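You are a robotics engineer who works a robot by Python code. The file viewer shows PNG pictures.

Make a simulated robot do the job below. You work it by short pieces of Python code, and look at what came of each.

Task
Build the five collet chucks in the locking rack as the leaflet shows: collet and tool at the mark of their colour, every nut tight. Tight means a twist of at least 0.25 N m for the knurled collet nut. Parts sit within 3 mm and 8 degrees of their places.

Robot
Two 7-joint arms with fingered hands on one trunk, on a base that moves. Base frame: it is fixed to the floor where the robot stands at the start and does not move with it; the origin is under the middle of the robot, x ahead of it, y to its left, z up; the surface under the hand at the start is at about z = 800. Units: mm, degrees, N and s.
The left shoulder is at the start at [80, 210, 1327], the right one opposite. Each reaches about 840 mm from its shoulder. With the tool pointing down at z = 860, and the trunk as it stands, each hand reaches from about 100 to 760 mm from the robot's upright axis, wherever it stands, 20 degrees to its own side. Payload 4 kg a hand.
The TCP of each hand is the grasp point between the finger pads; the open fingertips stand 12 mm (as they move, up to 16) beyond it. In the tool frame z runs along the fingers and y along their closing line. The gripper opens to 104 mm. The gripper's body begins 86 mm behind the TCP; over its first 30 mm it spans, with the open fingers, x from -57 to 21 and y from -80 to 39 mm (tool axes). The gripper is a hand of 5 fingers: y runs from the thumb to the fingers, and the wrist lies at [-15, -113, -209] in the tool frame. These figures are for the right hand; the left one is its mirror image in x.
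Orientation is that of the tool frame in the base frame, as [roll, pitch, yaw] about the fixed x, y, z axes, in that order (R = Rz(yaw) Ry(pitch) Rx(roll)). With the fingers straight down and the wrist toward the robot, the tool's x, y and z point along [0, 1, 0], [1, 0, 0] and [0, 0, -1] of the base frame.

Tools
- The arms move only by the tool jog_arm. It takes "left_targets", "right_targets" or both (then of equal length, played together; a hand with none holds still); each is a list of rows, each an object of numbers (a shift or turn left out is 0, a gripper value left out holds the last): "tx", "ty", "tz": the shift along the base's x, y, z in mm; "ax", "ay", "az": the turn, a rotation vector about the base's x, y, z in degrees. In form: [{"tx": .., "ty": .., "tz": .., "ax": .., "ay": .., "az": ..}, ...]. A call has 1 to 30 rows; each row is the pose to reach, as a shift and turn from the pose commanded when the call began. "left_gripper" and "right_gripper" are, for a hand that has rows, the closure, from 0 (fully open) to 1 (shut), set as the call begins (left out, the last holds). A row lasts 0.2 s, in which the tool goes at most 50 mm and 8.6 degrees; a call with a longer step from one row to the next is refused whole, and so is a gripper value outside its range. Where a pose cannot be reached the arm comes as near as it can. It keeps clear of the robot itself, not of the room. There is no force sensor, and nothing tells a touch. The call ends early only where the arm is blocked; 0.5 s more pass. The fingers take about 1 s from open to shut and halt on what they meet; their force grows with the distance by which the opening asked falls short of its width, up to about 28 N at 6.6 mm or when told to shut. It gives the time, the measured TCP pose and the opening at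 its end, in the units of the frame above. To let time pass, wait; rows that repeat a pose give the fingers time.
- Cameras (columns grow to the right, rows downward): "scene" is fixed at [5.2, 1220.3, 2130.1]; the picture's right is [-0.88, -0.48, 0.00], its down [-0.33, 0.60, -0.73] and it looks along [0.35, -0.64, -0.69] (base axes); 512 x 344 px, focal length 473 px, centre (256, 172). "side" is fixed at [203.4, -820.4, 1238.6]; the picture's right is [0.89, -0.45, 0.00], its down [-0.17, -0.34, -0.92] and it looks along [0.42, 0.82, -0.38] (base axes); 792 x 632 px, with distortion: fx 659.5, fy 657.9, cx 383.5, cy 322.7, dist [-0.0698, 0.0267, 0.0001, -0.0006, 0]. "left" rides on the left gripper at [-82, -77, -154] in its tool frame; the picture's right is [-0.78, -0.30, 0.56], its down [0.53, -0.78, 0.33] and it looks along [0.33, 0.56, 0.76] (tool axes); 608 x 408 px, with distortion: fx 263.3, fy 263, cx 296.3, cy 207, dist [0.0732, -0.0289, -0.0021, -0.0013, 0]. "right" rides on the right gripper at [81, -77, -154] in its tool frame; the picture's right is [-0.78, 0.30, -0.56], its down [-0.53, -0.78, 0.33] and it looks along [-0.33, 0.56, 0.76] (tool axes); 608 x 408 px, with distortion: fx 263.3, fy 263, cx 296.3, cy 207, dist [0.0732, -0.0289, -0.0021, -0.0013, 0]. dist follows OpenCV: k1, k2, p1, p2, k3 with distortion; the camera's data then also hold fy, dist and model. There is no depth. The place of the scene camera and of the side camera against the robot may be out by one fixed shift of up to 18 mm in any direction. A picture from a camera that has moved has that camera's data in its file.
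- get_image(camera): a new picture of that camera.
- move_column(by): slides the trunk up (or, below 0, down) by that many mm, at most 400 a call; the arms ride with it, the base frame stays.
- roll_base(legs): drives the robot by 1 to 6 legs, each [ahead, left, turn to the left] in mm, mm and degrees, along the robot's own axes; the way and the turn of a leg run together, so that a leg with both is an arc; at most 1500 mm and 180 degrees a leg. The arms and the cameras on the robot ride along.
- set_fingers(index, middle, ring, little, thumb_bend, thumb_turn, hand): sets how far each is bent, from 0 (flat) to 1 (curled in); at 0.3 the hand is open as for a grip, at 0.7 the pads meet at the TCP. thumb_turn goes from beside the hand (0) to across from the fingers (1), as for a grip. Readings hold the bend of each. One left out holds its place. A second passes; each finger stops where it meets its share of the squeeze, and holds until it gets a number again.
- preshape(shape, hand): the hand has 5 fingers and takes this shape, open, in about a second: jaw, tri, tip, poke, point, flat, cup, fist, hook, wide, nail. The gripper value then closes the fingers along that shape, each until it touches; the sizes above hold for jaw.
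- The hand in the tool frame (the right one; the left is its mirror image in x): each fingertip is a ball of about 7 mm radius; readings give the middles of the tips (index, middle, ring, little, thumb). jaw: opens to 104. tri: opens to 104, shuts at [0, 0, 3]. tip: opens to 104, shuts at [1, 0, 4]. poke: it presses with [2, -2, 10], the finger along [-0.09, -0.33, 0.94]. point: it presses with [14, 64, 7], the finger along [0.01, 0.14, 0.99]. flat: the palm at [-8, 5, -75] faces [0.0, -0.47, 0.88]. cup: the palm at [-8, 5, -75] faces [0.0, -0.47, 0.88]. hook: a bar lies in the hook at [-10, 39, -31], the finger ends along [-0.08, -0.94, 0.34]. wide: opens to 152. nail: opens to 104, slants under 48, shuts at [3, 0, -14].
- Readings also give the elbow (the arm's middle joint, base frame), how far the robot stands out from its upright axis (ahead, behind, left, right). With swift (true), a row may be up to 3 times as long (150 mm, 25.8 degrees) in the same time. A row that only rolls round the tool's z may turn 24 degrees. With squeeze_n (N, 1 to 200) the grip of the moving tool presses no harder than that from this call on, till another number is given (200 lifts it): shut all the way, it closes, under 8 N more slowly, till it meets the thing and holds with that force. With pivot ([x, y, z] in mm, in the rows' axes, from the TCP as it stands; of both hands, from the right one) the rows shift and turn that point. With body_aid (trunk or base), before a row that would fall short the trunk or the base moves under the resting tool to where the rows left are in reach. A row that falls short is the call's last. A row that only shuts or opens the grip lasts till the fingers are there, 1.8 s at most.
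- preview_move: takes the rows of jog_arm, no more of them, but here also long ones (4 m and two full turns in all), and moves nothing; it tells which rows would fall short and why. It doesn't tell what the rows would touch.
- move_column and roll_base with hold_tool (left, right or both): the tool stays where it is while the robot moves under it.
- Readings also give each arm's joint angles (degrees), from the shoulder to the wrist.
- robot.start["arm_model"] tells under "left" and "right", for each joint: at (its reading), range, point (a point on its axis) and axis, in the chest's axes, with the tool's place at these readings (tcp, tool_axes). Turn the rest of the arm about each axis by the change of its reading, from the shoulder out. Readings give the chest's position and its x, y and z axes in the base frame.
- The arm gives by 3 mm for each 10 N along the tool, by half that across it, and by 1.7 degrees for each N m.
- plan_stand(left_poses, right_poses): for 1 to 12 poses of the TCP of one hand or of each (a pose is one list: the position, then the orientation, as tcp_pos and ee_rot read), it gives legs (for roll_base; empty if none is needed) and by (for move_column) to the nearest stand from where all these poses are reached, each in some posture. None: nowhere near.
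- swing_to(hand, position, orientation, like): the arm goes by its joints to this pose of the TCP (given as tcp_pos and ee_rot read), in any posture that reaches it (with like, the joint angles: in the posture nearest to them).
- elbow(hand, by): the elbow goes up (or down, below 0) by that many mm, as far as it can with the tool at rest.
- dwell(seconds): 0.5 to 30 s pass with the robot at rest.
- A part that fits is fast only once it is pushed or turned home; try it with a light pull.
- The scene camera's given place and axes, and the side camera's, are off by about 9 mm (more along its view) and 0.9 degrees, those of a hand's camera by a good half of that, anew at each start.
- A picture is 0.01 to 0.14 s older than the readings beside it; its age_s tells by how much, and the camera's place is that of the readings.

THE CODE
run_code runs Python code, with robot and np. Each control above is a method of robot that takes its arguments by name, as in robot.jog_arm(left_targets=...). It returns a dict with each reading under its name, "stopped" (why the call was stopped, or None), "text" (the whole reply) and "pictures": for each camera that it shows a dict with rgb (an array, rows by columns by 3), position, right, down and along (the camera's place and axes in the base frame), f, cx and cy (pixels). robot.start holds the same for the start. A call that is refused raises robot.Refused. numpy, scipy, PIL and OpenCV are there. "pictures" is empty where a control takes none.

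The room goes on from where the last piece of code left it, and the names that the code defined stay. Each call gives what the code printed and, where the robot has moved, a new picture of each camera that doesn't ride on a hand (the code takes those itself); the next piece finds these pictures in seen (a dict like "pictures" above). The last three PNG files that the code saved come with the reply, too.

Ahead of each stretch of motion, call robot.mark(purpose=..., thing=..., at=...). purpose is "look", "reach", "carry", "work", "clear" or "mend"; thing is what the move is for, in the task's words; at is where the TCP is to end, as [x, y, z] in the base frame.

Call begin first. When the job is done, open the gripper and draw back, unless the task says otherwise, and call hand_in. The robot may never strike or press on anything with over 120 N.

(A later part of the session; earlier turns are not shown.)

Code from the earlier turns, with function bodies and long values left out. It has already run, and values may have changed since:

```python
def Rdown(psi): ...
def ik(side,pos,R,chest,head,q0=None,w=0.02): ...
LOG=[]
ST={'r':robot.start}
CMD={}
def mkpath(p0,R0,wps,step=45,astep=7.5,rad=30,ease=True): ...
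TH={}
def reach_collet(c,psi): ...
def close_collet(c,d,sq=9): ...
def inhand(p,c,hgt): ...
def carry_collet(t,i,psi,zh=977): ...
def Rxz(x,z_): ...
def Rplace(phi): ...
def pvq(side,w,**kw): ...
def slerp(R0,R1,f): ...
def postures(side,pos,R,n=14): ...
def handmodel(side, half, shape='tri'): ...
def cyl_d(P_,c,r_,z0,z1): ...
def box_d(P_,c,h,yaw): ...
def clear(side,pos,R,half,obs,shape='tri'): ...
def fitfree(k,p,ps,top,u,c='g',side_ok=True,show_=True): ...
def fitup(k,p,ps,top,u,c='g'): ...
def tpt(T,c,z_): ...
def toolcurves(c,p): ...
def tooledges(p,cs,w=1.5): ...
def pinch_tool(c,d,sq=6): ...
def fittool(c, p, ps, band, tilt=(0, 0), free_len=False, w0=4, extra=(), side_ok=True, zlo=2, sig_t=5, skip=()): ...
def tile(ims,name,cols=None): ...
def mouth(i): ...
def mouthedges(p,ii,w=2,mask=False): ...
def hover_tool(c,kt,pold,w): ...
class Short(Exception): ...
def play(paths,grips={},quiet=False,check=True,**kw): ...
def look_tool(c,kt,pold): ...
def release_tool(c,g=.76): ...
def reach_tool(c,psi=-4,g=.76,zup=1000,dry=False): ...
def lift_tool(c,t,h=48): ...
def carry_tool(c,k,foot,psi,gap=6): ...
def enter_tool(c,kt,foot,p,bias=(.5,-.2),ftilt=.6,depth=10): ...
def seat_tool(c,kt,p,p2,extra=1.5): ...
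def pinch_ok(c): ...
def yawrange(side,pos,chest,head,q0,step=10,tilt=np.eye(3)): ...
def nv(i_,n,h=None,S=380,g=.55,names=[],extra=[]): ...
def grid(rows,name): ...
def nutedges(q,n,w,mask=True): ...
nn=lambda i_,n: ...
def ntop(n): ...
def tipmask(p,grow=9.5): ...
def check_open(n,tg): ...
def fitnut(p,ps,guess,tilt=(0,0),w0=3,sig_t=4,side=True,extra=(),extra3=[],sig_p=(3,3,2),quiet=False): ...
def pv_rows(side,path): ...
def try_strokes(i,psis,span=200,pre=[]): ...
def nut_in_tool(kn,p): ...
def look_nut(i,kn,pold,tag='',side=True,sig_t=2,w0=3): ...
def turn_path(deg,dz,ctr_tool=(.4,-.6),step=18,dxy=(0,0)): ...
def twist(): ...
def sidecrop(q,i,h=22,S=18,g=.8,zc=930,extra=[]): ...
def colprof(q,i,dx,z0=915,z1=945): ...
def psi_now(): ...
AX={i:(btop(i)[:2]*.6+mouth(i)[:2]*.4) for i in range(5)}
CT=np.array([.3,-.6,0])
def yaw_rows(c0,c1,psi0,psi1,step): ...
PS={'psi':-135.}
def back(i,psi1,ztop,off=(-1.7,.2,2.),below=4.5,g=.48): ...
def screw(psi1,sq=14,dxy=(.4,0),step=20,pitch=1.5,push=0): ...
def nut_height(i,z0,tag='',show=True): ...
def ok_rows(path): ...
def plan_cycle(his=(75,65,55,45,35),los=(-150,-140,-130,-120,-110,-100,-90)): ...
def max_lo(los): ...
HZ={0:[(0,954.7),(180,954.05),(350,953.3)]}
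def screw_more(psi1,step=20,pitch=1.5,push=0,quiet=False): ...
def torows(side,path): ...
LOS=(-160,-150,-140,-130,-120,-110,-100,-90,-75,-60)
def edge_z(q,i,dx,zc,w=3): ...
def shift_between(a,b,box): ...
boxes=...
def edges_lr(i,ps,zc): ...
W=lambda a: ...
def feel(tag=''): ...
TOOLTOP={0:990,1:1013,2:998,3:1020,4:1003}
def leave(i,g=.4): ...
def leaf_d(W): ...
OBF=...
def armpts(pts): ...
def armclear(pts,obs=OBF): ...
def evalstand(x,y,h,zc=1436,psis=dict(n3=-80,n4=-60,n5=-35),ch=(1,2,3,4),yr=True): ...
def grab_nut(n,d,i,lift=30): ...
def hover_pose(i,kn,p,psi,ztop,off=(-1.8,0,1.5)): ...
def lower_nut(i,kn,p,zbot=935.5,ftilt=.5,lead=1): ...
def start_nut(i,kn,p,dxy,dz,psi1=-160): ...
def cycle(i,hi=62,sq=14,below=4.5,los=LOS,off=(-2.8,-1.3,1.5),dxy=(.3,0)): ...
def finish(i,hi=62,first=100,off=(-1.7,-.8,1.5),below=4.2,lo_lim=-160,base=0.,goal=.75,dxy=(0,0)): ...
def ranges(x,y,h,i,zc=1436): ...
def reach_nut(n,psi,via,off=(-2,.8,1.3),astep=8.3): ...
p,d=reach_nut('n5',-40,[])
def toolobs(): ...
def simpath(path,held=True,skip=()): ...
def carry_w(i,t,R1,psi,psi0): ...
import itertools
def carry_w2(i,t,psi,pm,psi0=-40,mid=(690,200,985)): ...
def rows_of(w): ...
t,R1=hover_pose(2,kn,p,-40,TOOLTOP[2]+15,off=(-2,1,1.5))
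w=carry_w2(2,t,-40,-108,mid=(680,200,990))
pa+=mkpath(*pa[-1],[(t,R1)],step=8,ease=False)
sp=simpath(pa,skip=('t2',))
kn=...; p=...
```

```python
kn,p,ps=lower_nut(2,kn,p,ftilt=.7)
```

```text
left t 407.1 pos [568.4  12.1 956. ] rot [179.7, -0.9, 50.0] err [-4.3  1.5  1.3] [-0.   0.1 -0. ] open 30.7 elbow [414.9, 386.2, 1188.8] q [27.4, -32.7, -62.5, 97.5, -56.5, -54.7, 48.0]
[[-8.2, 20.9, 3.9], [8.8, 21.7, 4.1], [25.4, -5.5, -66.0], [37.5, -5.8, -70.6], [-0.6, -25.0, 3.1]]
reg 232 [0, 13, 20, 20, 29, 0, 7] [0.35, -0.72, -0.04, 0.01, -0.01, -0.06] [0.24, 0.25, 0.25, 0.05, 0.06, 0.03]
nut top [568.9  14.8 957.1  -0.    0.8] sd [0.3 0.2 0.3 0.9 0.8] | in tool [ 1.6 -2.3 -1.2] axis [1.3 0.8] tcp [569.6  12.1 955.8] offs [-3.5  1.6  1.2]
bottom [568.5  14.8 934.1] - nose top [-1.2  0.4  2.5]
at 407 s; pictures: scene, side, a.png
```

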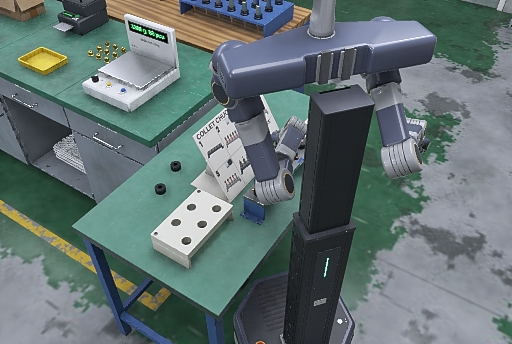

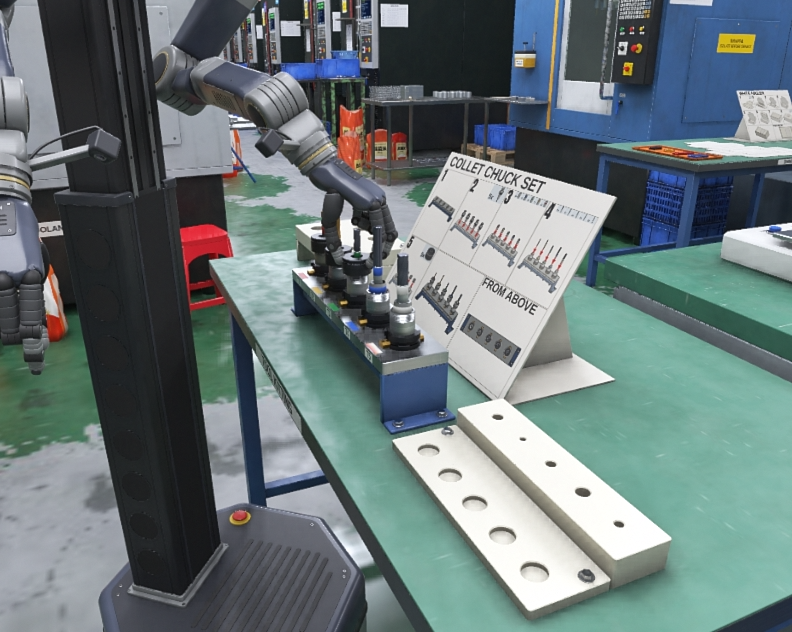

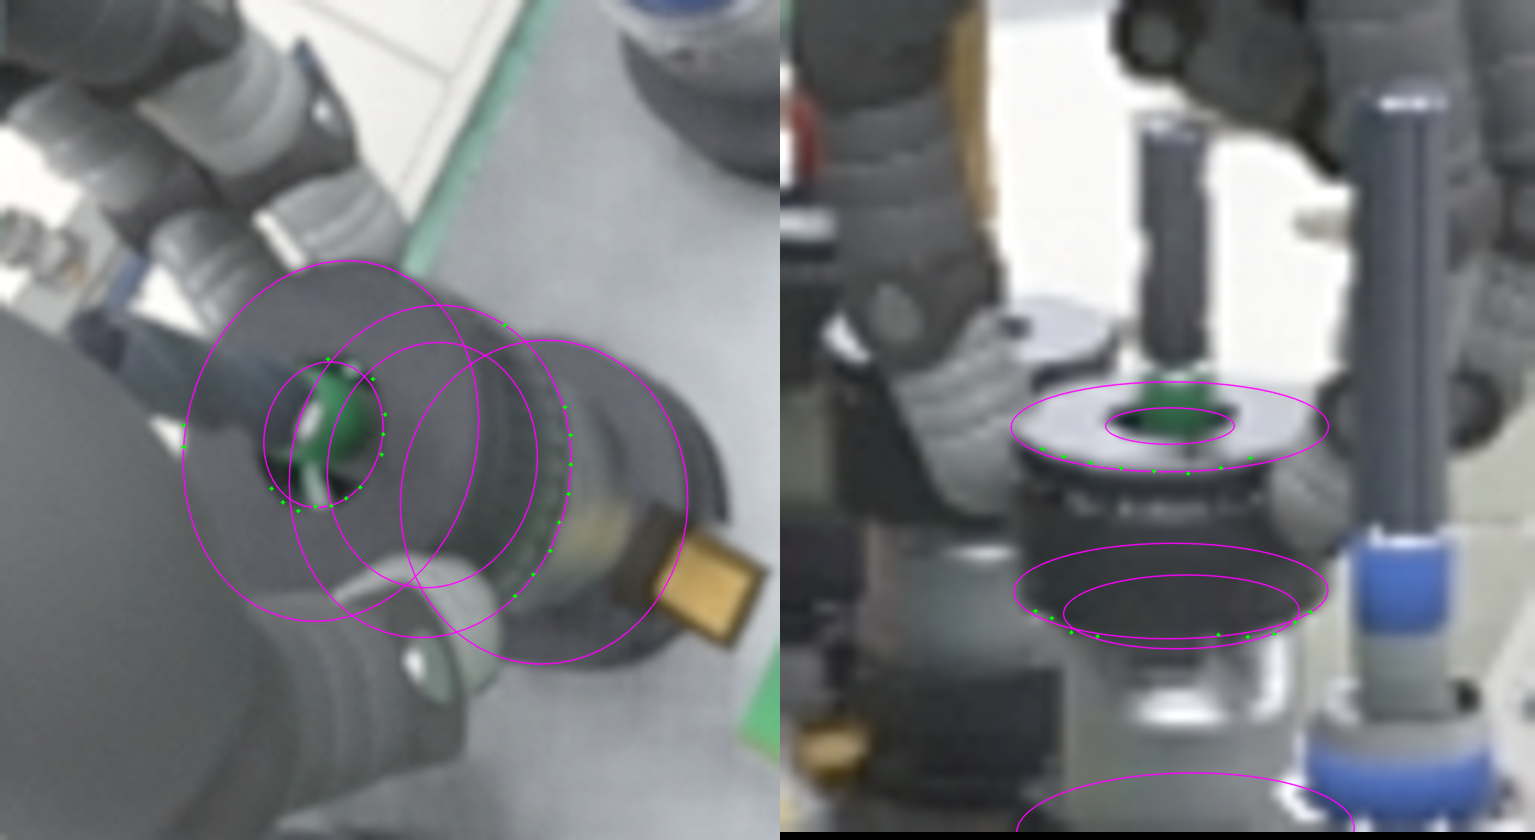

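```python
kn,p,ps=start_nut(2,kn,p,(.8,-.5),4.7,psi1=-202)
```

```text
left t 410.4 pos [568.2  14.5 952.6] rot [-179.9, 0.1, -111.4] err [-3.   1.2  3.3] [ 0.1 -0.1  0.6] open 32.6 elbow [627.2, 257.8, 1149.4] q [-15.7, 19.7, -24.8, 70.9, 41.1, -106.6, -115.4]
  twist err 0.60 tips [[-8.2, 20.9, 3.9], [9.4, 22.4, 2.6], [0.1, -25.6, 2.9]] shear 0.5 [110.0, -170.0]
nut top [570.2  14.3 954.    0.1  -0. ] sd [0.2 0.1 0.2 0.5 0.5] | in tool [ 0.5 -3.2 -1.9] axis [0.2 0.1] tcp [567.4  16.  952.2] offs [-3.5  2.2  3. ]
[(162.0, 954.04)]
at 410 s; pictures: scene, side, a.png
```

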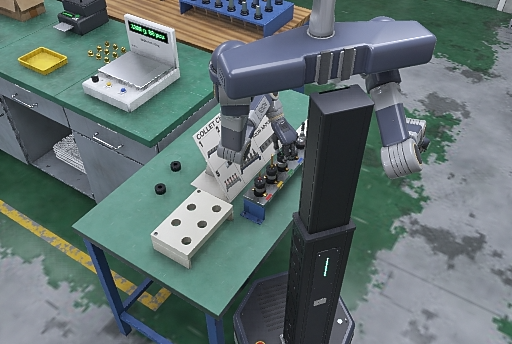

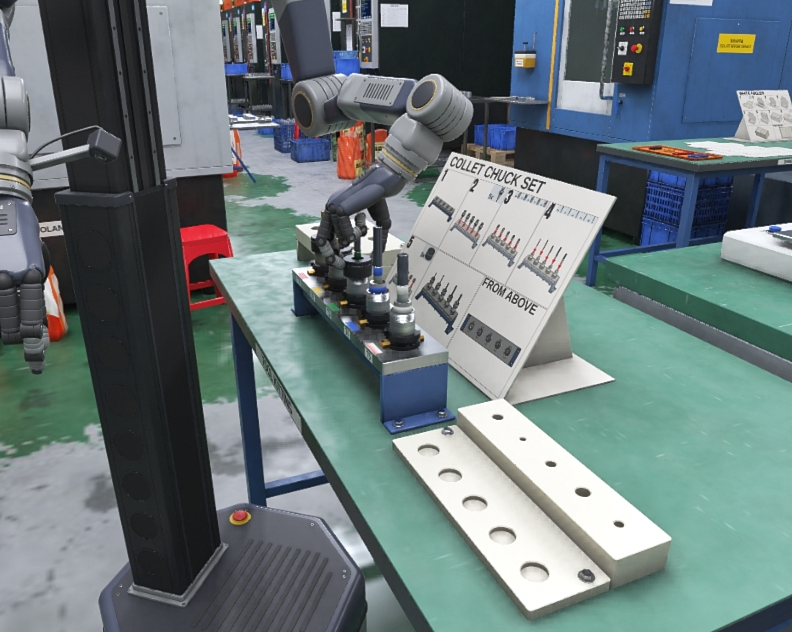

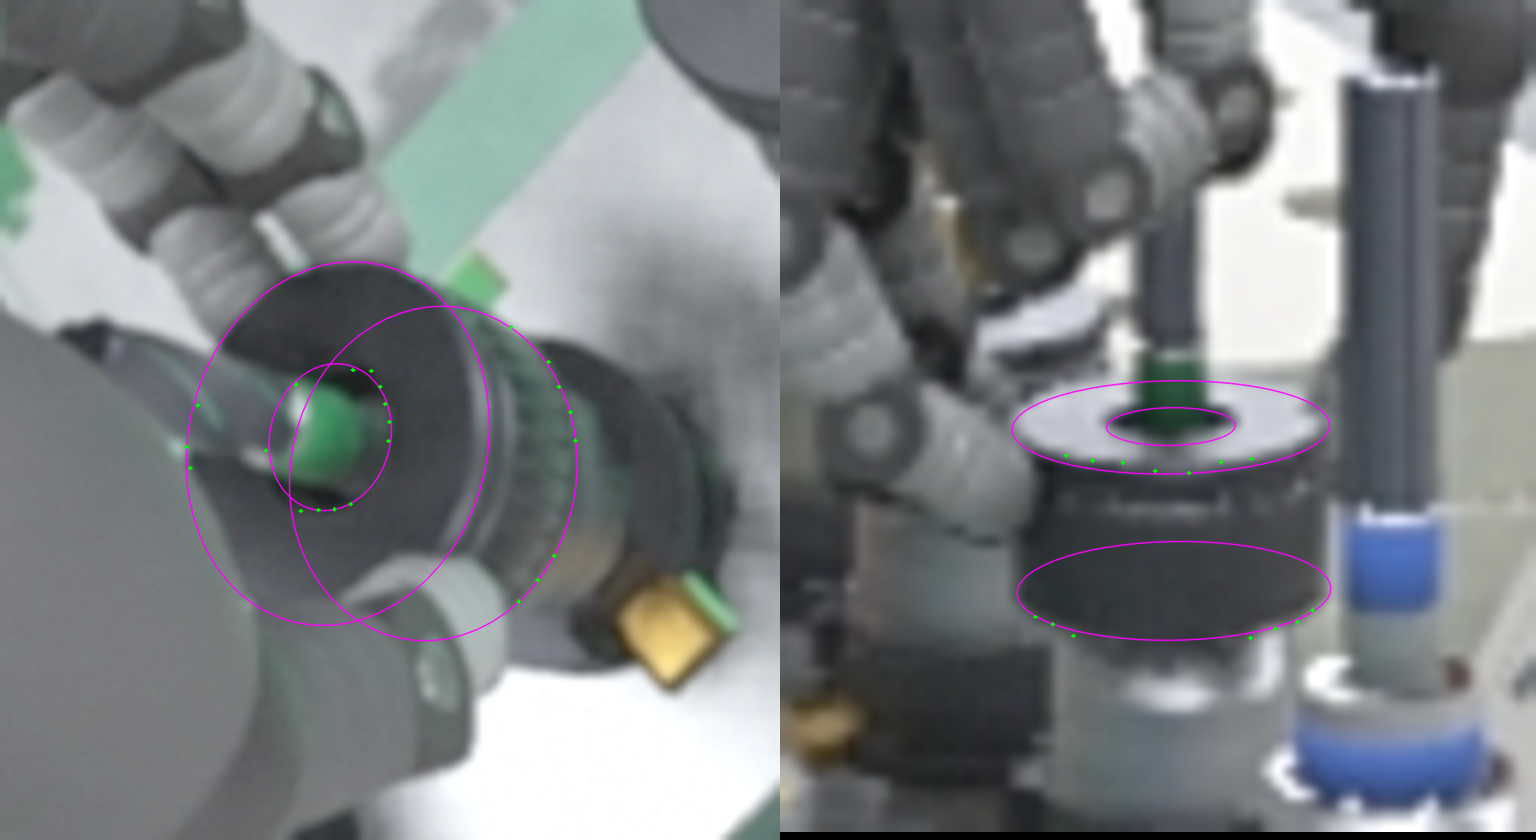

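```python
print(plan_cycle(his=(50,40,30,20,10,0),los=(-245,-235,-225,-215,-205,-195)))
e,R=CMD['left'];c0=e+R@CT
print(simpath(yaw_rows(c0,c0,-202,25,23)+yaw_rows(c0,c0,25,-222,20),held=False,skip=('t2',)))
LOSB=(-220,-210,-200,-190,-180,-170,-160,-140)
kn,p,ps=cycle(2,hi=25,los=LOSB,off=(-3.3,1.6,1.8),dxy=(0,0))
```

```text
(50, -245)
({'h_t0': 89, 'h_t1': 10, 'a_t1': 42, 'h_t3': 6, 'a_t3': 47, 'h_t4': 86}, 'err 0.0', 'q4 61..102', 'q6 -109', 'end', [-14.0, 28.0, -40.0, 62.0, 46.0, -109.0, -128.0])
left t 415.1 pos [569.5  15.1 952.4] rot [-180.0, 0.0, 115.0] err [-4.3  2.   4.7] [-0.  0.  0.] open 54.4 elbow [419.0, 275.3, 1186.9] q [66.2, -33.8, -100.1, 73.7, -68.4, -94.5, 109.8]
left t 419.5 pos [567.6  13.4 948.7] rot [179.9, -0.1, -129.7] err [-4.2 -0.1  2.3] [-0.   0.1  0.3] open 34.1 elbow [622.7, 231.0, 1153.3] q [-24.4, 24.1, -20.3, 64.0, 35.7, -112.3, -130.1]
  twist err 0.30 tips [[-9.5, 22.8, 3.7], [8.1, 24.0, 3.8], [-0.1, -25.8, 3.1]] shear -0.6 [90.0, -200.0]
nut top [569.5  13.7 953.5  -0.3   0. ] sd [0.2 0.2 0.2 0.5 0.5] | in tool [-1.7 -1.6 -4.7] axis [-0.2  0.4] tcp [567.2  13.4 948.9] offs [-4.5 -0.1  2.4]
==> stroke 25 -220 height (407.0, 953.54) expected 953.00
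at 420 s; pictures: scene, side, a.png
```

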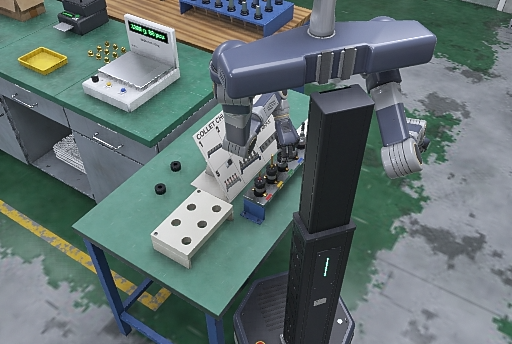

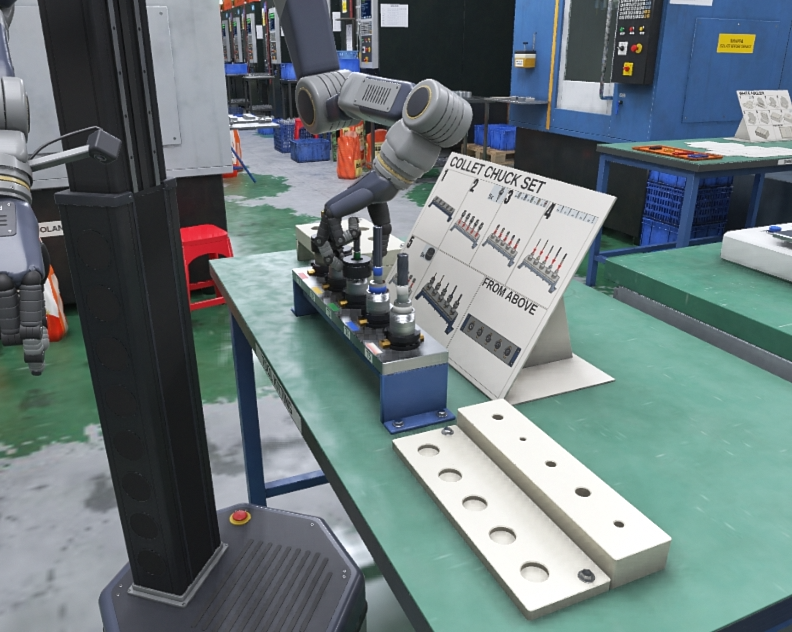

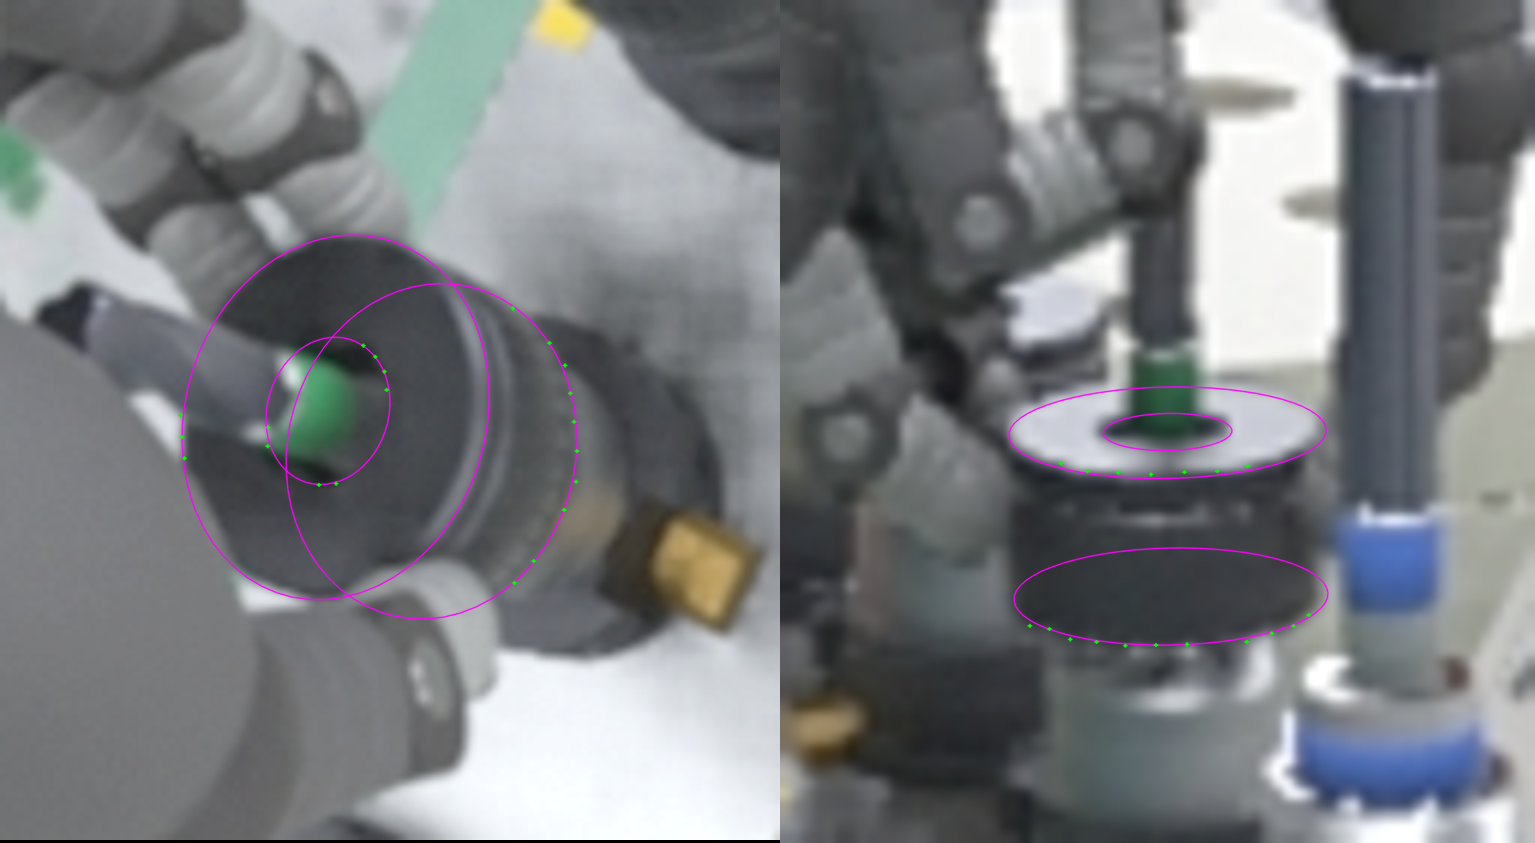

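```python
def cycle(i,hi=62,sq=14,below=4.5,los=LOS,off=(-2.8,-1.3,1.5),dxy=(.3,0),g=.5):
    tot,zt=HZ[i][-1];zt=.5*zt+.5*(954.7-tot/240)
    back(i,hi,zt,off=off,below=below,g=g)
    lo=max_lo(los);screw(lo,sq=sq,push=.3,dxy=dxy)
    k,p,ps=nut_height(i,zt-(hi-lo)/240);HZ[i].append((tot+hi-lo,round(float(TH[k][2]),2)));print('==> stroke',hi,lo,'height',HZ[i][-1],'expected %.2f'%(954.7-HZ[i][-1][0]/240))
    return k,p,ps
for n_ in range(2): kn,p,ps=cycle(2,hi=25,los=LOSB,off=(-4.0,1.5,2.5),dxy=(0,1.0),below=4.0)
print({n:shift_between(LOG[229],ps,boxes[n]) for n in('bchuck','btool','wtool')})
```

```text
left t 424.5 pos [570.2  13.9 946.9] rot [179.9, 0.4, 115.2] err [-4.3  0.7  0.1] [-0.3 -0.3  0.2] open 52.4 elbow [417.1, 275.1, 1184.5] q [65.9, -33.4, -100.1, 73.5, -68.1, -94.3, 110.5]
left t 429.3 pos [568.2  13.8 946.9] rot [-179.9, -0.5, -129.6] err [-4.3 -0.8  1.4] [-0.4  0.2  0.4] open 34.0 elbow [618.9, 233.0, 1151.6] q [-24.8, 23.6, -19.6, 64.4, 35.4, -111.8, -130.3]
  twist err 0.40 tips [[-9.1, 22.8, 3.7], [8.9, 22.0, 3.1], [-1.3, -25.9, 2.9]] shear 1.2 [90.0, -340.0]
nut top [569.1  13.8 952.6  -0.3  -0. ] sd [0.2 0.2 0.2 0.5 0.5] | in tool [-2.  -1.9 -4.8] axis [0.2 0.2] tcp [566.4  13.4 947.8] offs [-5.5 -1.1  2. ]
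==> stroke 25 -220 height (652.0, 952.56) expected 951.98
left t 434.0 pos [571.4  13.7 947. ] rot [180.0, 0.0, 115.4] err [-3.1  0.5  1.2] [0.  0.  0.4] open 52.3 elbow [423.8, 276.0, 1182.5] q [66.9, -32.3, -102.2, 73.2, -66.3, -95.3, 110.9]
left t 438.5 pos [567.9  14.4 946.2] rot [-179.9, -0.3, -129.5] err [-4.6 -0.2  1.7] [-0.3  0.1  0.5] open 34.0 elbow [616.6, 232.3, 1155.1] q [-25.5, 23.5, -18.2, 64.1, 34.5, -111.9, -130.7]
  twist err 0.50 tips [[-9.0, 21.5, 4.4], [9.4, 22.5, 3.4], [-0.2, -26.3, 2.9]] shear 0.4 [90.0, -200.0]
nut top [569.7  13.8 951.5  -0.1   0.1] sd [0.2 0.2 0.2 0.5 0.5] | in tool [-1.2 -1.9 -5.9] axis [ 0.1 -0.1] tcp [567.5  14.  945.6] offs [-4.9 -0.5  1.3]
==> stroke 25 -220 height (897.0, 951.48) expected 950.96
{'bchuck': None, 'btool': None, 'wtool': None}
at 439 s; pictures: scene, side, a.png
```

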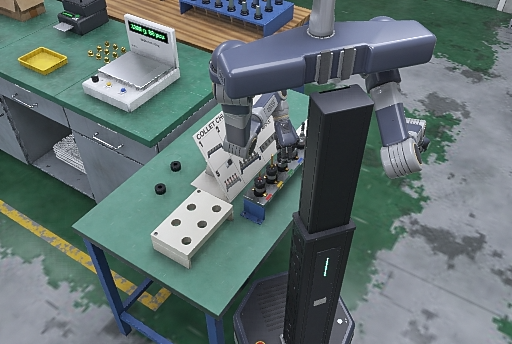

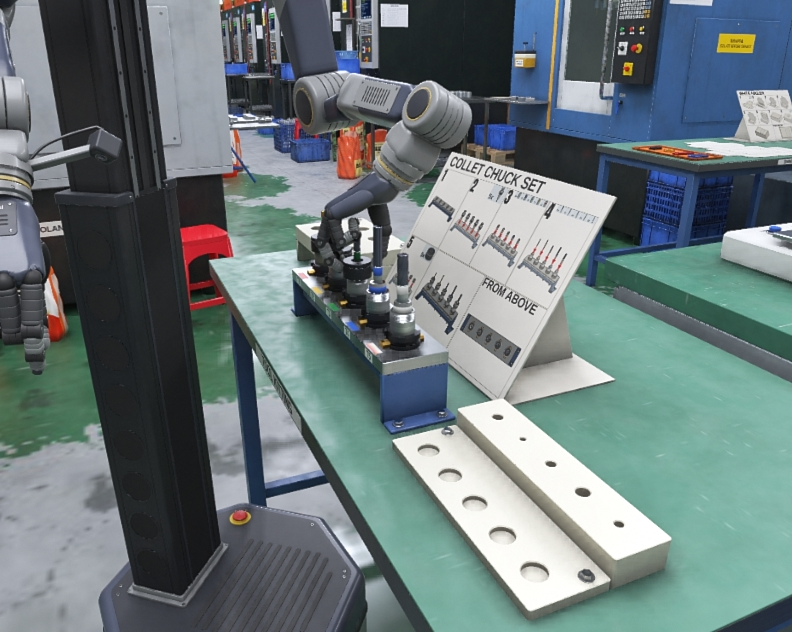

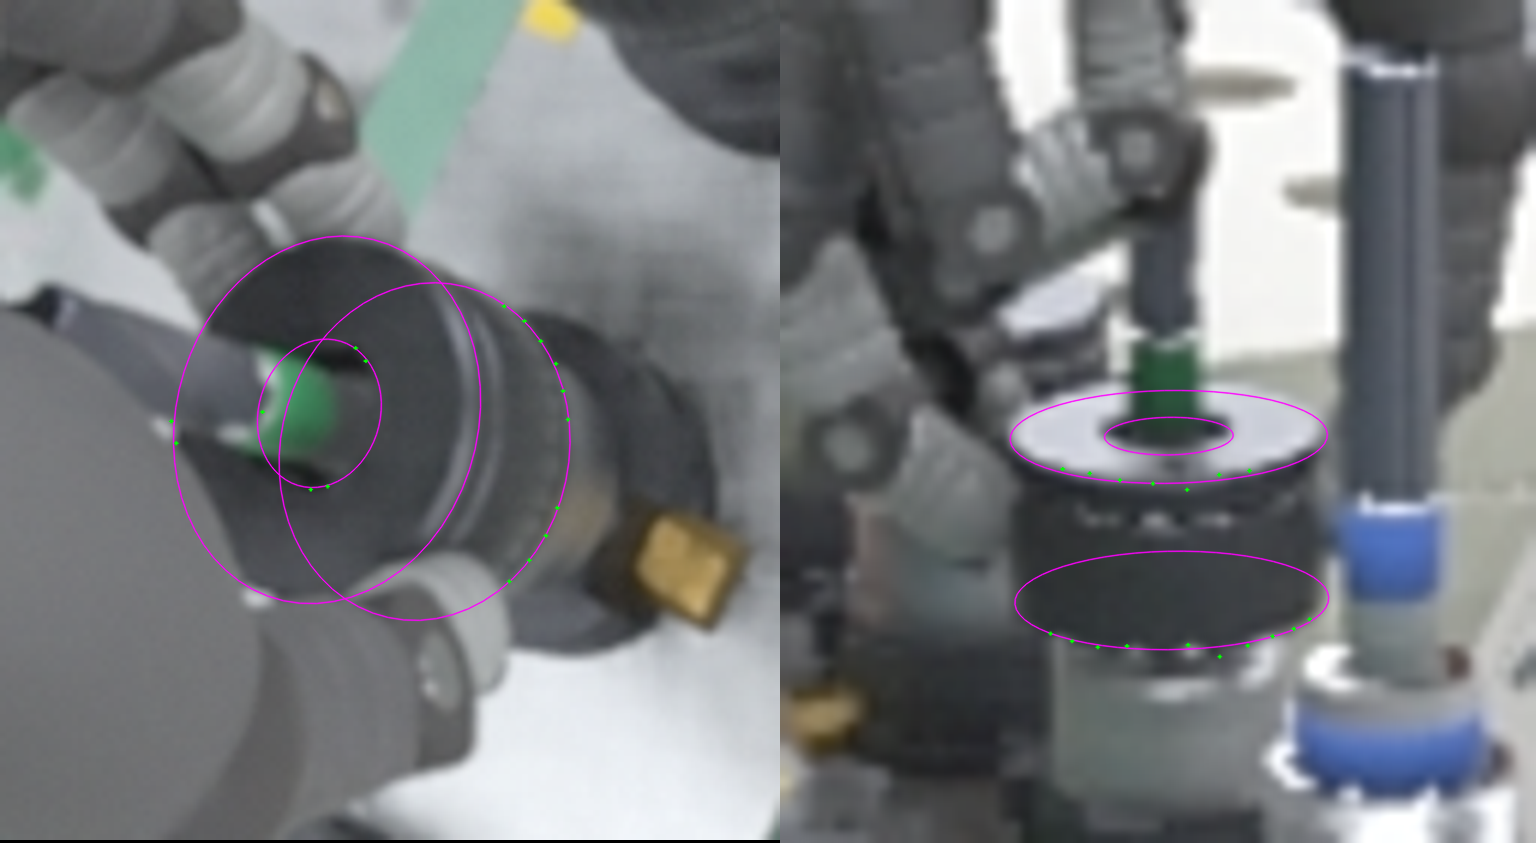

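```python
for n_ in range(2): kn,p,ps=cycle(2,hi=25,los=LOSB,off=(-4.0,1.0,1.8),dxy=(.5,1.0),below=4.0)
sides=[q for q in LOG if q['cam']=='side']
print({n:shift_between(sides[-9],ps,boxes[n]) for n in('bchuck','btool','wtool')})
```

```text
left t 443.4 pos [570.1  13.2 948.1] rot [-179.9, -0.1, 114.9] err [-4.4 -0.5  2.7] [ 0.   0.1 -0.1] open 51.9 elbow [582.1, 256.5, 1143.8] q [-49.4, 16.6, -22.0, 73.3, -20.2, -115.2, 132.1]
left t 447.7 pos [569.4  15.5 946.1] rot [-179.7, -0.3, -129.8] err [-3.6  0.4  2. ] [-0.4 -0.   0.2] open 32.0 elbow [580.6, 228.5, 1152.0] q [-43.4, 22.8, 9.6, 64.5, 20.2, -115.3, -137.9]
  twist err 0.20 tips [[-9.1, 23.7, 3.7], [9.0, 22.6, 3.9], [-0.2, -25.3, 2.8]] shear 0.2 [0.0, -240.0]
nut top [570.2  14.2 950.3  -0.2  -0.1] sd [0.2 0.2 0.2 0.5 0.5] | in tool [-0.4 -1.2 -3.8] axis [ 0.3 -0.3] tcp [569.   14.6 946.5] offs [-3.9 -0.2  2.2]
==> stroke 25 -220 height (1142.0, 950.29) expected 949.94
left t 451.7 pos [570.2  14.  944.9] rot [179.7, 0.4, 115.2] err [-4.3  0.3  0.6] [-0.2 -0.4  0.2] open 52.7 elbow [578.8, 259.1, 1144.8] q [-49.2, 16.5, -22.8, 73.0, -20.3, -115.2, 133.0]
left t 456.1 pos [569.4  14.3 945.1] rot [180.0, 0.1, -130.1] err [-3.6 -0.8  2.1] [ 0.1 -0.1 -0.1] open 33.2 elbow [578.8, 222.0, 1151.6] q [-44.2, 23.3, 10.6, 63.5, 19.4, -115.4, -138.3]
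  twist err -0.10 tips [[-9.1, 22.8, 4.2], [8.7, 23.5, 4.0], [-0.6, -25.9, 3.2]] shear 0.4 [0.0, -240.0]
nut top [570.1  14.2 949.3  -0.2  -0.1] sd [0.2 0.2 0.2 0.5 0.5] | in tool [-1.6 -1.2 -4.3] axis [-0.2  0.3] tcp [568.1  13.8 945. ] offs [-4.5 -1.2  2. ]
==> stroke 25 -220 height (1387.0, 949.3) expected 948.92
{'bchuck': [0.1599999964237213, 0.11999999731779099], 'btool': [-0.05999999865889549, -0.07000000029802322], 'wtool': [0.009999999776482582, -0.20000000298023224]}
at 456 s; pictures: scene, side, a.png
```

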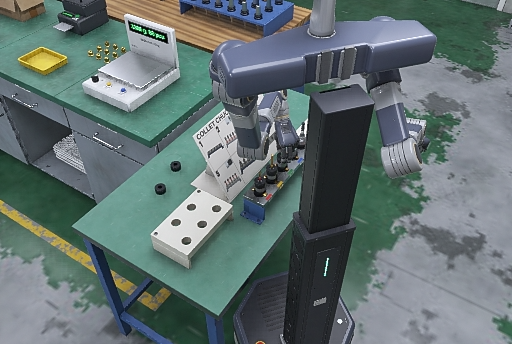

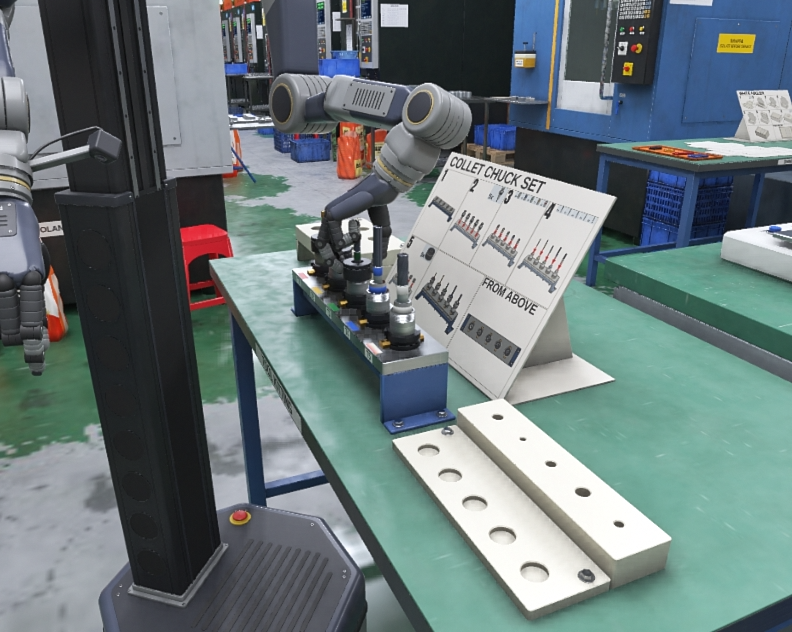

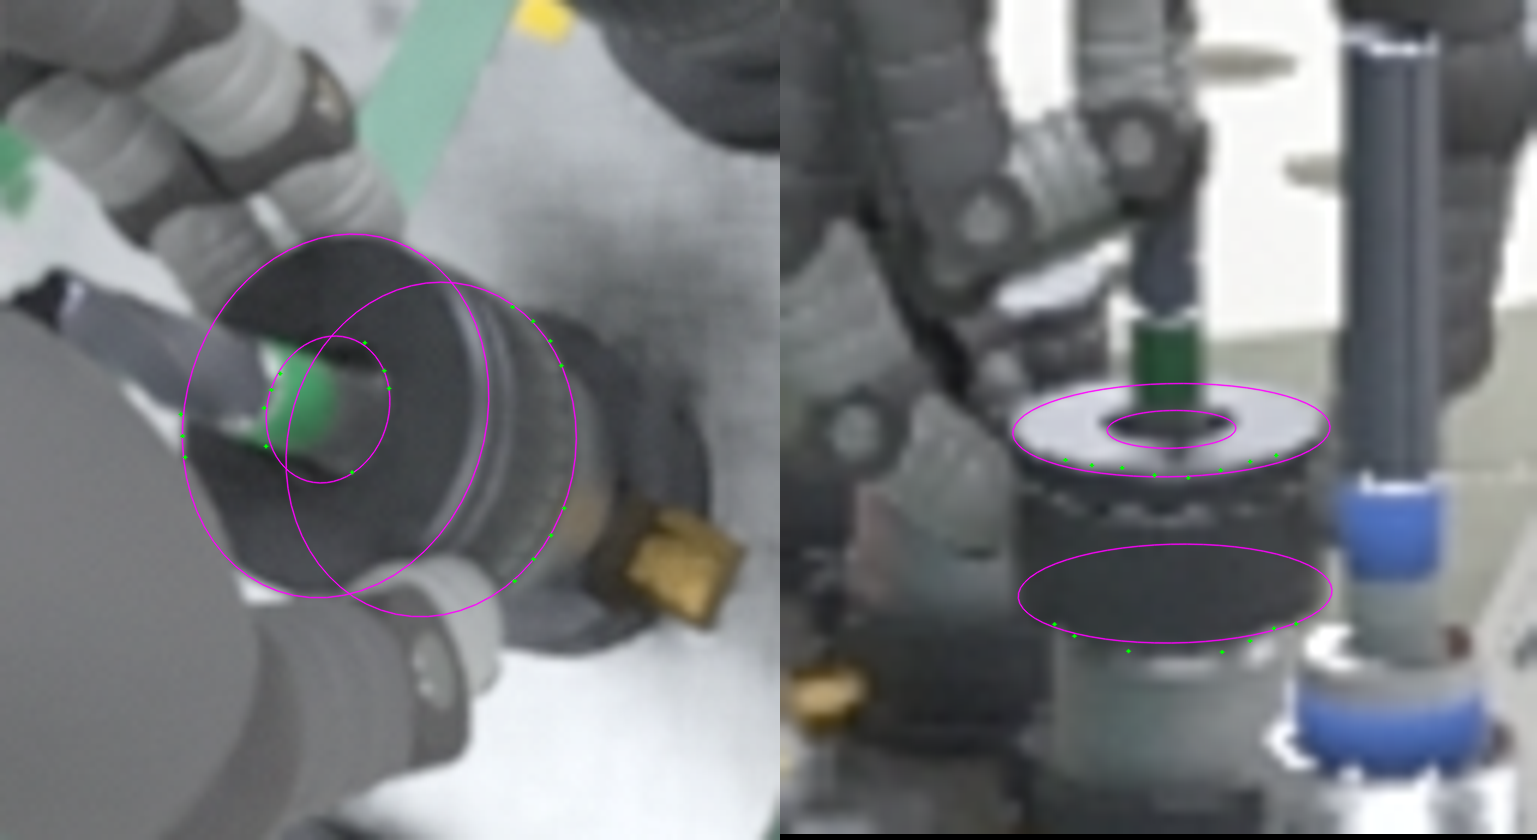

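```python
f=finish(2,hi=25,first=100,off=(-4.0,.6,1.6),below=4.2,lo_lim=-228,base=.1,goal=.85,dxy=(.2,.3))
kn,p,ps=nut_height(2,948.7)
```

```text
left t 460.2 pos [571.8  15.4 945.1] rot [179.7, 0.2, 115.3] err [-2.7  1.3  1.6] [-0.1 -0.4  0.3] open 54.0 elbow [584.9, 255.5, 1143.3] q [-44.8, 17.1, -28.6, 72.7, -17.7, -115.5, 134.4]
left t 463.2 pos [569.4  14.7 943. ] rot [-180.0, 0.0, 15.3] err [-4.4  1.9 -0.1] [0.  0.  0.3] open 28.7 elbow [561.5, 430.1, 1152.3] q [-37.3, -16.8, -11.8, 102.3, -16.1, -50.7, 21.5]
  twist err 0.30 tips [[-9.1, 23.6, 4.1], [8.4, 21.9, 3.3], [-1.0, -25.3, 3.0]] shear 0.7 [230.0, -100.0]
  feel psi -75 yaw err cam 0.35 read 0.30 | tilt [-0.1  0.1] offs [-2.8  1.4  0.6] shear 0.7 tips [[-9.1, 23.6], [8.4, 21.9], [-1.0, -25.3]]
  feel psi -95 yaw err cam 0.11 read 0.10 | tilt [-0.1  0.1] offs [-2.8  0.4  1.2] shear 2.3 tips [[-9.1, 23.6], [8.4, 21.9], [-2.6, -25.2]]
  feel psi -115 yaw err cam 0.74 read 0.60 | tilt [-0.1 -0.3] offs [-2.7 -0.6  1.5] shear 2.1 tips [[-9.1, 23.6], [7.4, 21.0], [-2.9, -26.3]]
  feel psi -124 yaw err cam 0.43 read 0.30 | tilt [-0.2 -0.2] offs [-2.9 -0.5  1.6] shear 2.9 tips [[-9.1, 23.6], [9.2, 21.6], [-2.9, -26.3]]
  feel psi -133 yaw err cam 0.79 read 0.60 | tilt [ 0.1 -0.1] offs [-4.  -0.5  1.8] shear 3.3 tips [[-9.1, 23.6], [9.7, 20.7], [-3.0, -25.3]]
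  feel psi -142 yaw err cam 0.89 read 0.80 | tilt [-0.1  0. ] offs [-3.9 -0.3  1.9] shear 4.1 tips [[-9.1, 23.6], [11.3, 21.1], [-3.0, -25.3]]
  feel psi -151 yaw err cam 0.72 read 0.80 | tilt [-0.1  0.2] offs [-4.  -0.4  1.9] shear 1.8 tips [[-10.5, 21.5], [11.3, 21.1], [-1.4, -25.2]]
  feel psi -160 yaw err cam 1.24 read 1.20 | tilt [-0.3 -0.1] offs [-3.4 -1.1  2.4] shear 1.1 tips [[-10.5, 21.5], [9.8, 22.6], [-1.4, -25.2]]
total 1572.0 twist 1.14
nut top [568.5  14.6 948.5   0.   -0.3] sd [0.1 0.2 0.2 0.5 0.5] | in tool [-2.1 -0.6 -3.8] axis [0.2 0.2] tcp [568.7  12.3 944.7] offs [-3.4 -1.1  2.4]
at 470 s; pictures: scene, side, a.png
```

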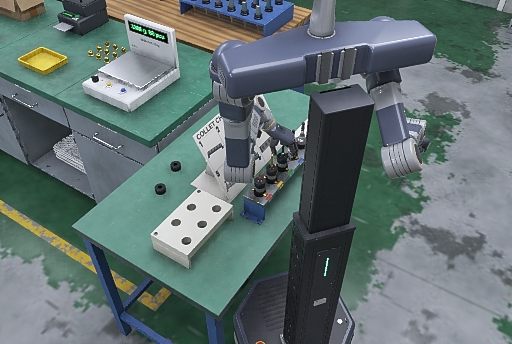

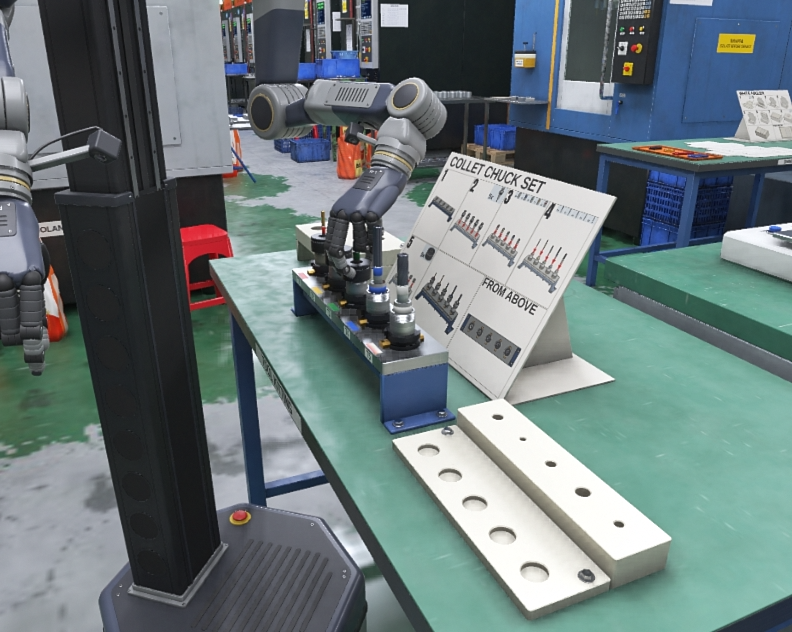

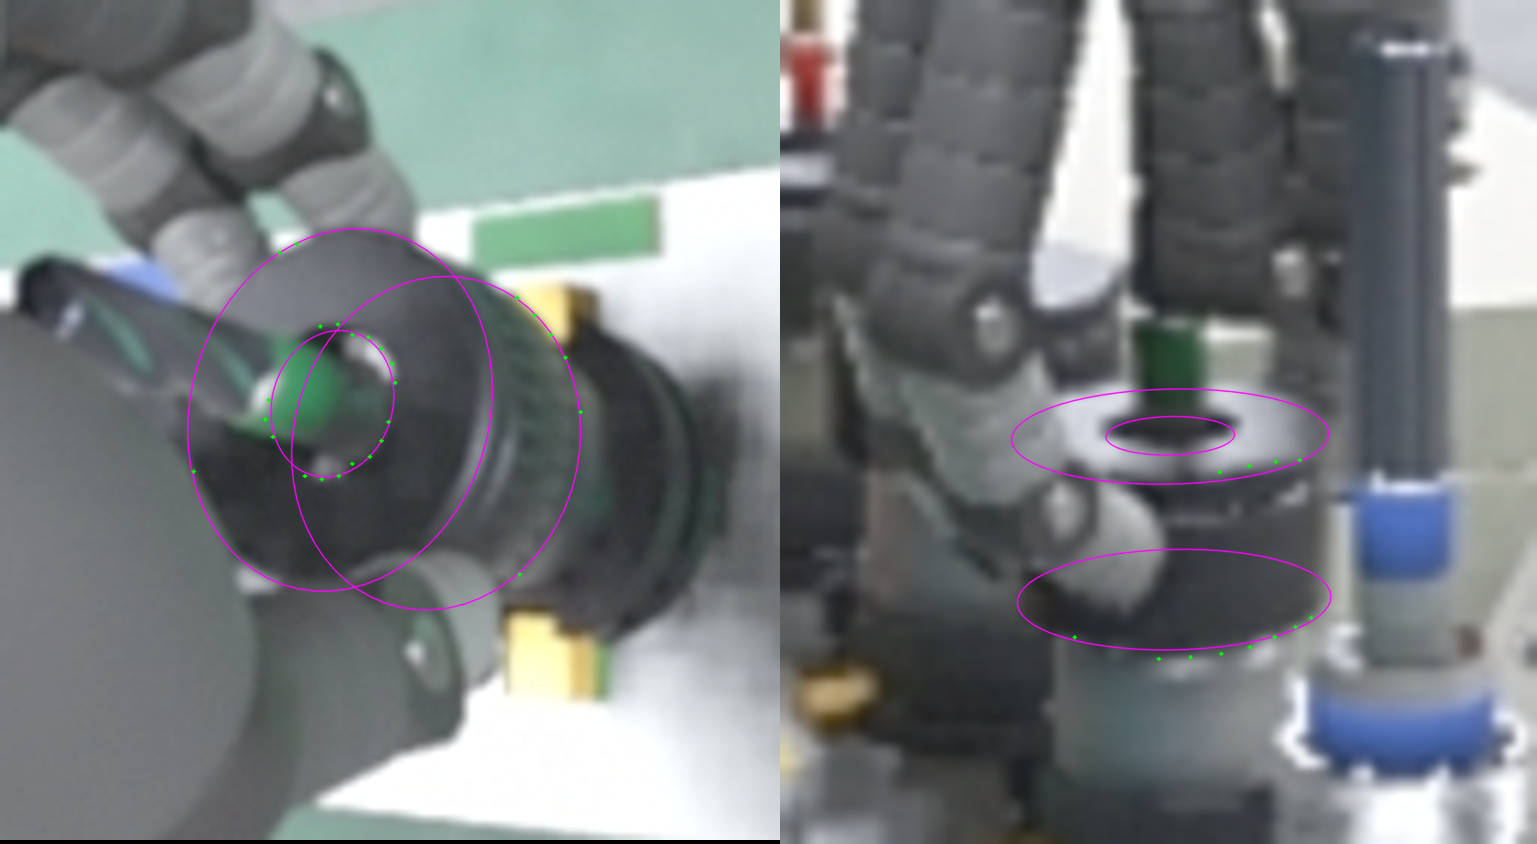

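```python
screw_more(PS['psi']-9,step=5,quiet=True);f=feel();qa=ST['r']['left_joint angles']
leave(2,g=.47);f2=feel('released');qb=ST['r']['left_joint angles']
print('spring back %.2f deg'%(f[1]-f2[1]),np.round(np.array(qb)-qa,1))
kn,p,ps=nut_height(2,948.6)
```

```text
feel psi -169 yaw err cam 1.28 read 1.30 | tilt [-0.3  0.1] offs [-3.7  0.8  2.1] shear -0.2 tips [[-10.3, 23.1], [9.8, 22.6], [0.0, -25.0]]
  feel psi -169 yaw err cam 0.11 read 0.10 | tilt [ 0.  -0.1] offs [-3.2  0.9  2.6] shear -0.1 tips [[-8.9, 34.0], [8.9, 34.9], [0.1, -35.9]]
spring back 1.17 deg [ 0.   0.5 -0.2 -0.4 -0.5 -0.9 -0.6]
nut top [568.7  14.4 948.5  -0.2  -0. ] sd [0.1 0.1 0.2 0.5 0.5] | in tool [-0.2  0.  -3.2] axis [-0.3 -0.1] tcp [568.8  14.1 945.3] offs [-3.3  1.   2.4]
at 473 s; pictures: scene, side, a.png
```

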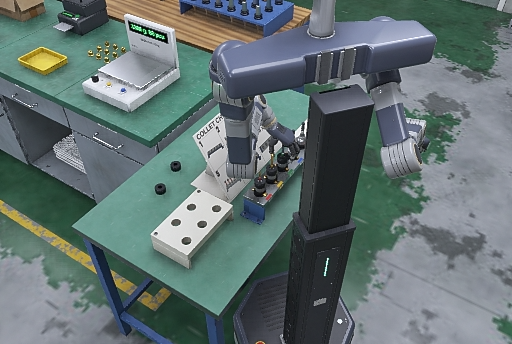

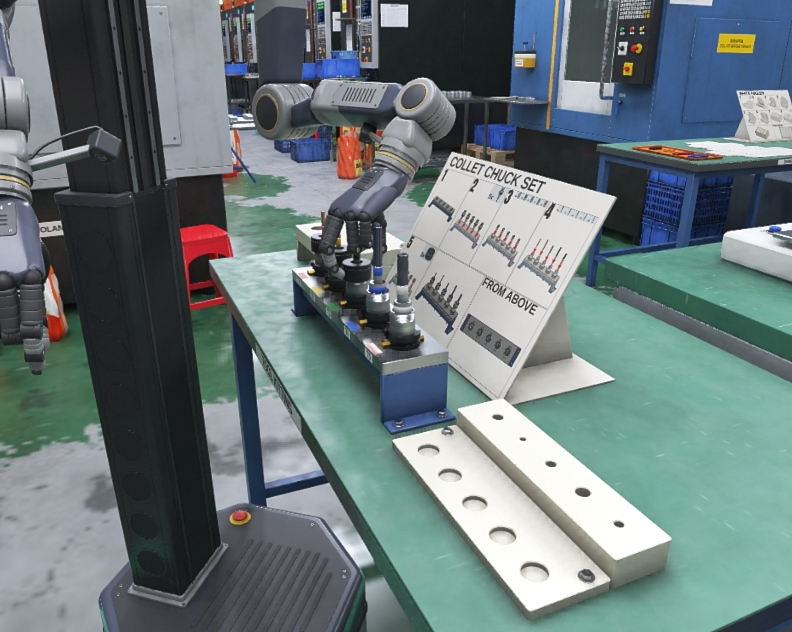

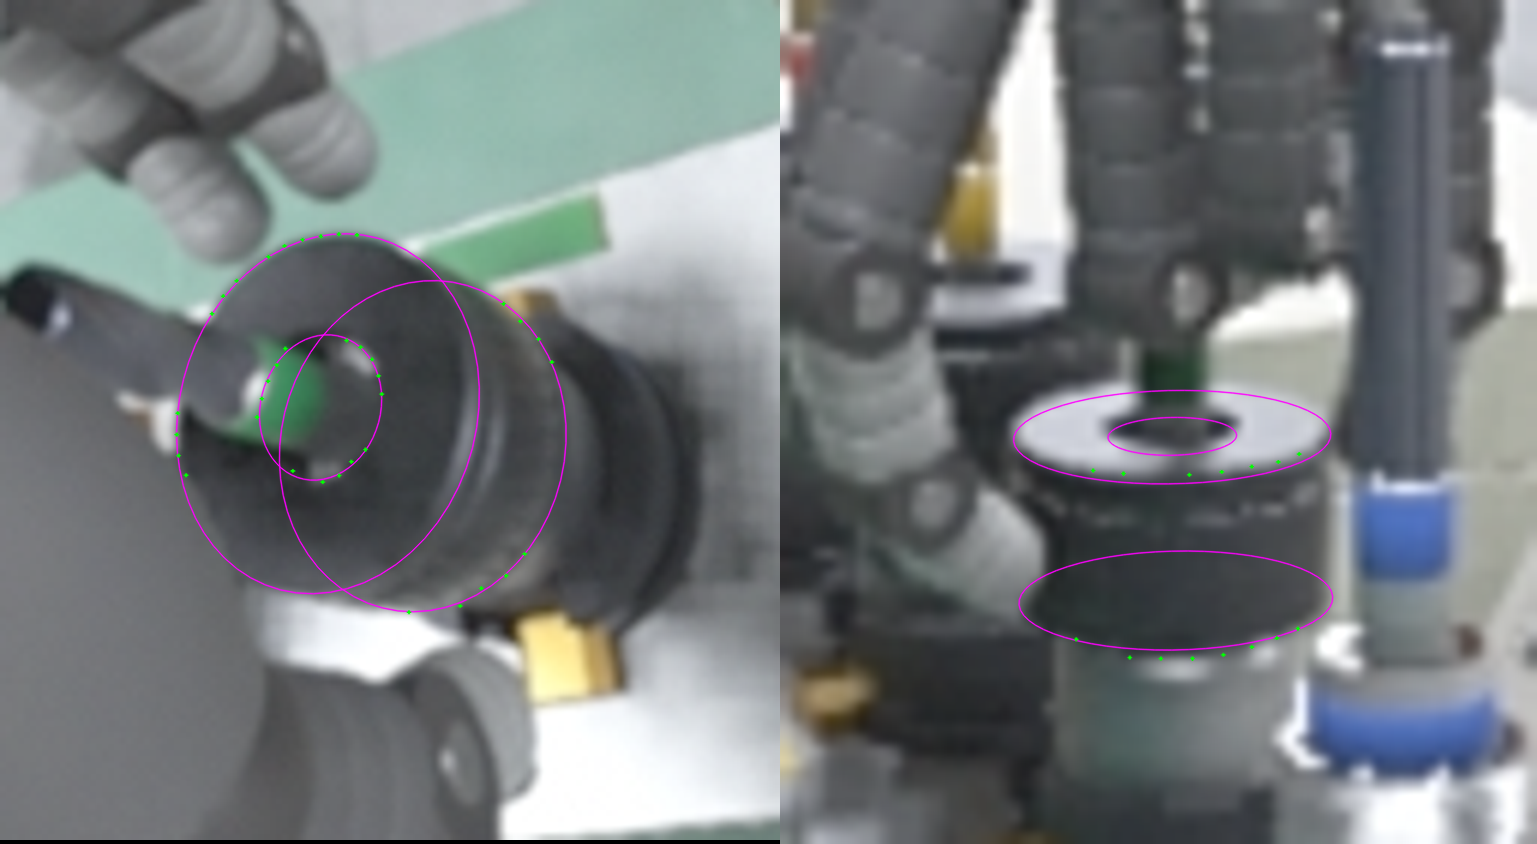

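```python
def out_via(i,psi_end):
    e,R=CMD['left'];p0=PS['psi'];zt=max(TOOLTOP[i]+28,1030)
    return [([e[0],e[1],zt],Rdown(p0+(-125-p0)*.45)),([650,max(e[1]+60,70),zt],Rdown(-122)),([690,215,990],Rdown(-108)),([790,330,965],Rdown(-85)),([900,325,950],Rdown((psi_end-85)/2))]
via=out_via(2,-60);tg=ntop('n4')-[0,0,3.3]
w=via+[(tg+[0,0,70],Rdown(-60)),(tg,Rdown(-60))];pa=mkpath(*CMD['left'],w,rad=22,astep=8.3)
sp=simpath(pa[3:],held=False);print(len(pa),pv_rows('left',pa),sp,simpath(pa[:4],held=False,skip=('t2',))[0])
```

```text
20 every row is in reach ({'h_leaf': 40, 'h_prop': 67, 'h_stand': 68, 'h_t0': 65, 'h_t1': 44, 'h_t2': 21, 'h_t3': 46}, 'err 0.0', 'q4 45..116', 'q6 -95', 'end', [-94.0, -27.0, 110.0, 46.0, 73.0, -43.0, -80.0]) {'h_t1': 50, 'h_t3': 12}
at 473 s; pictures: scene, side
```

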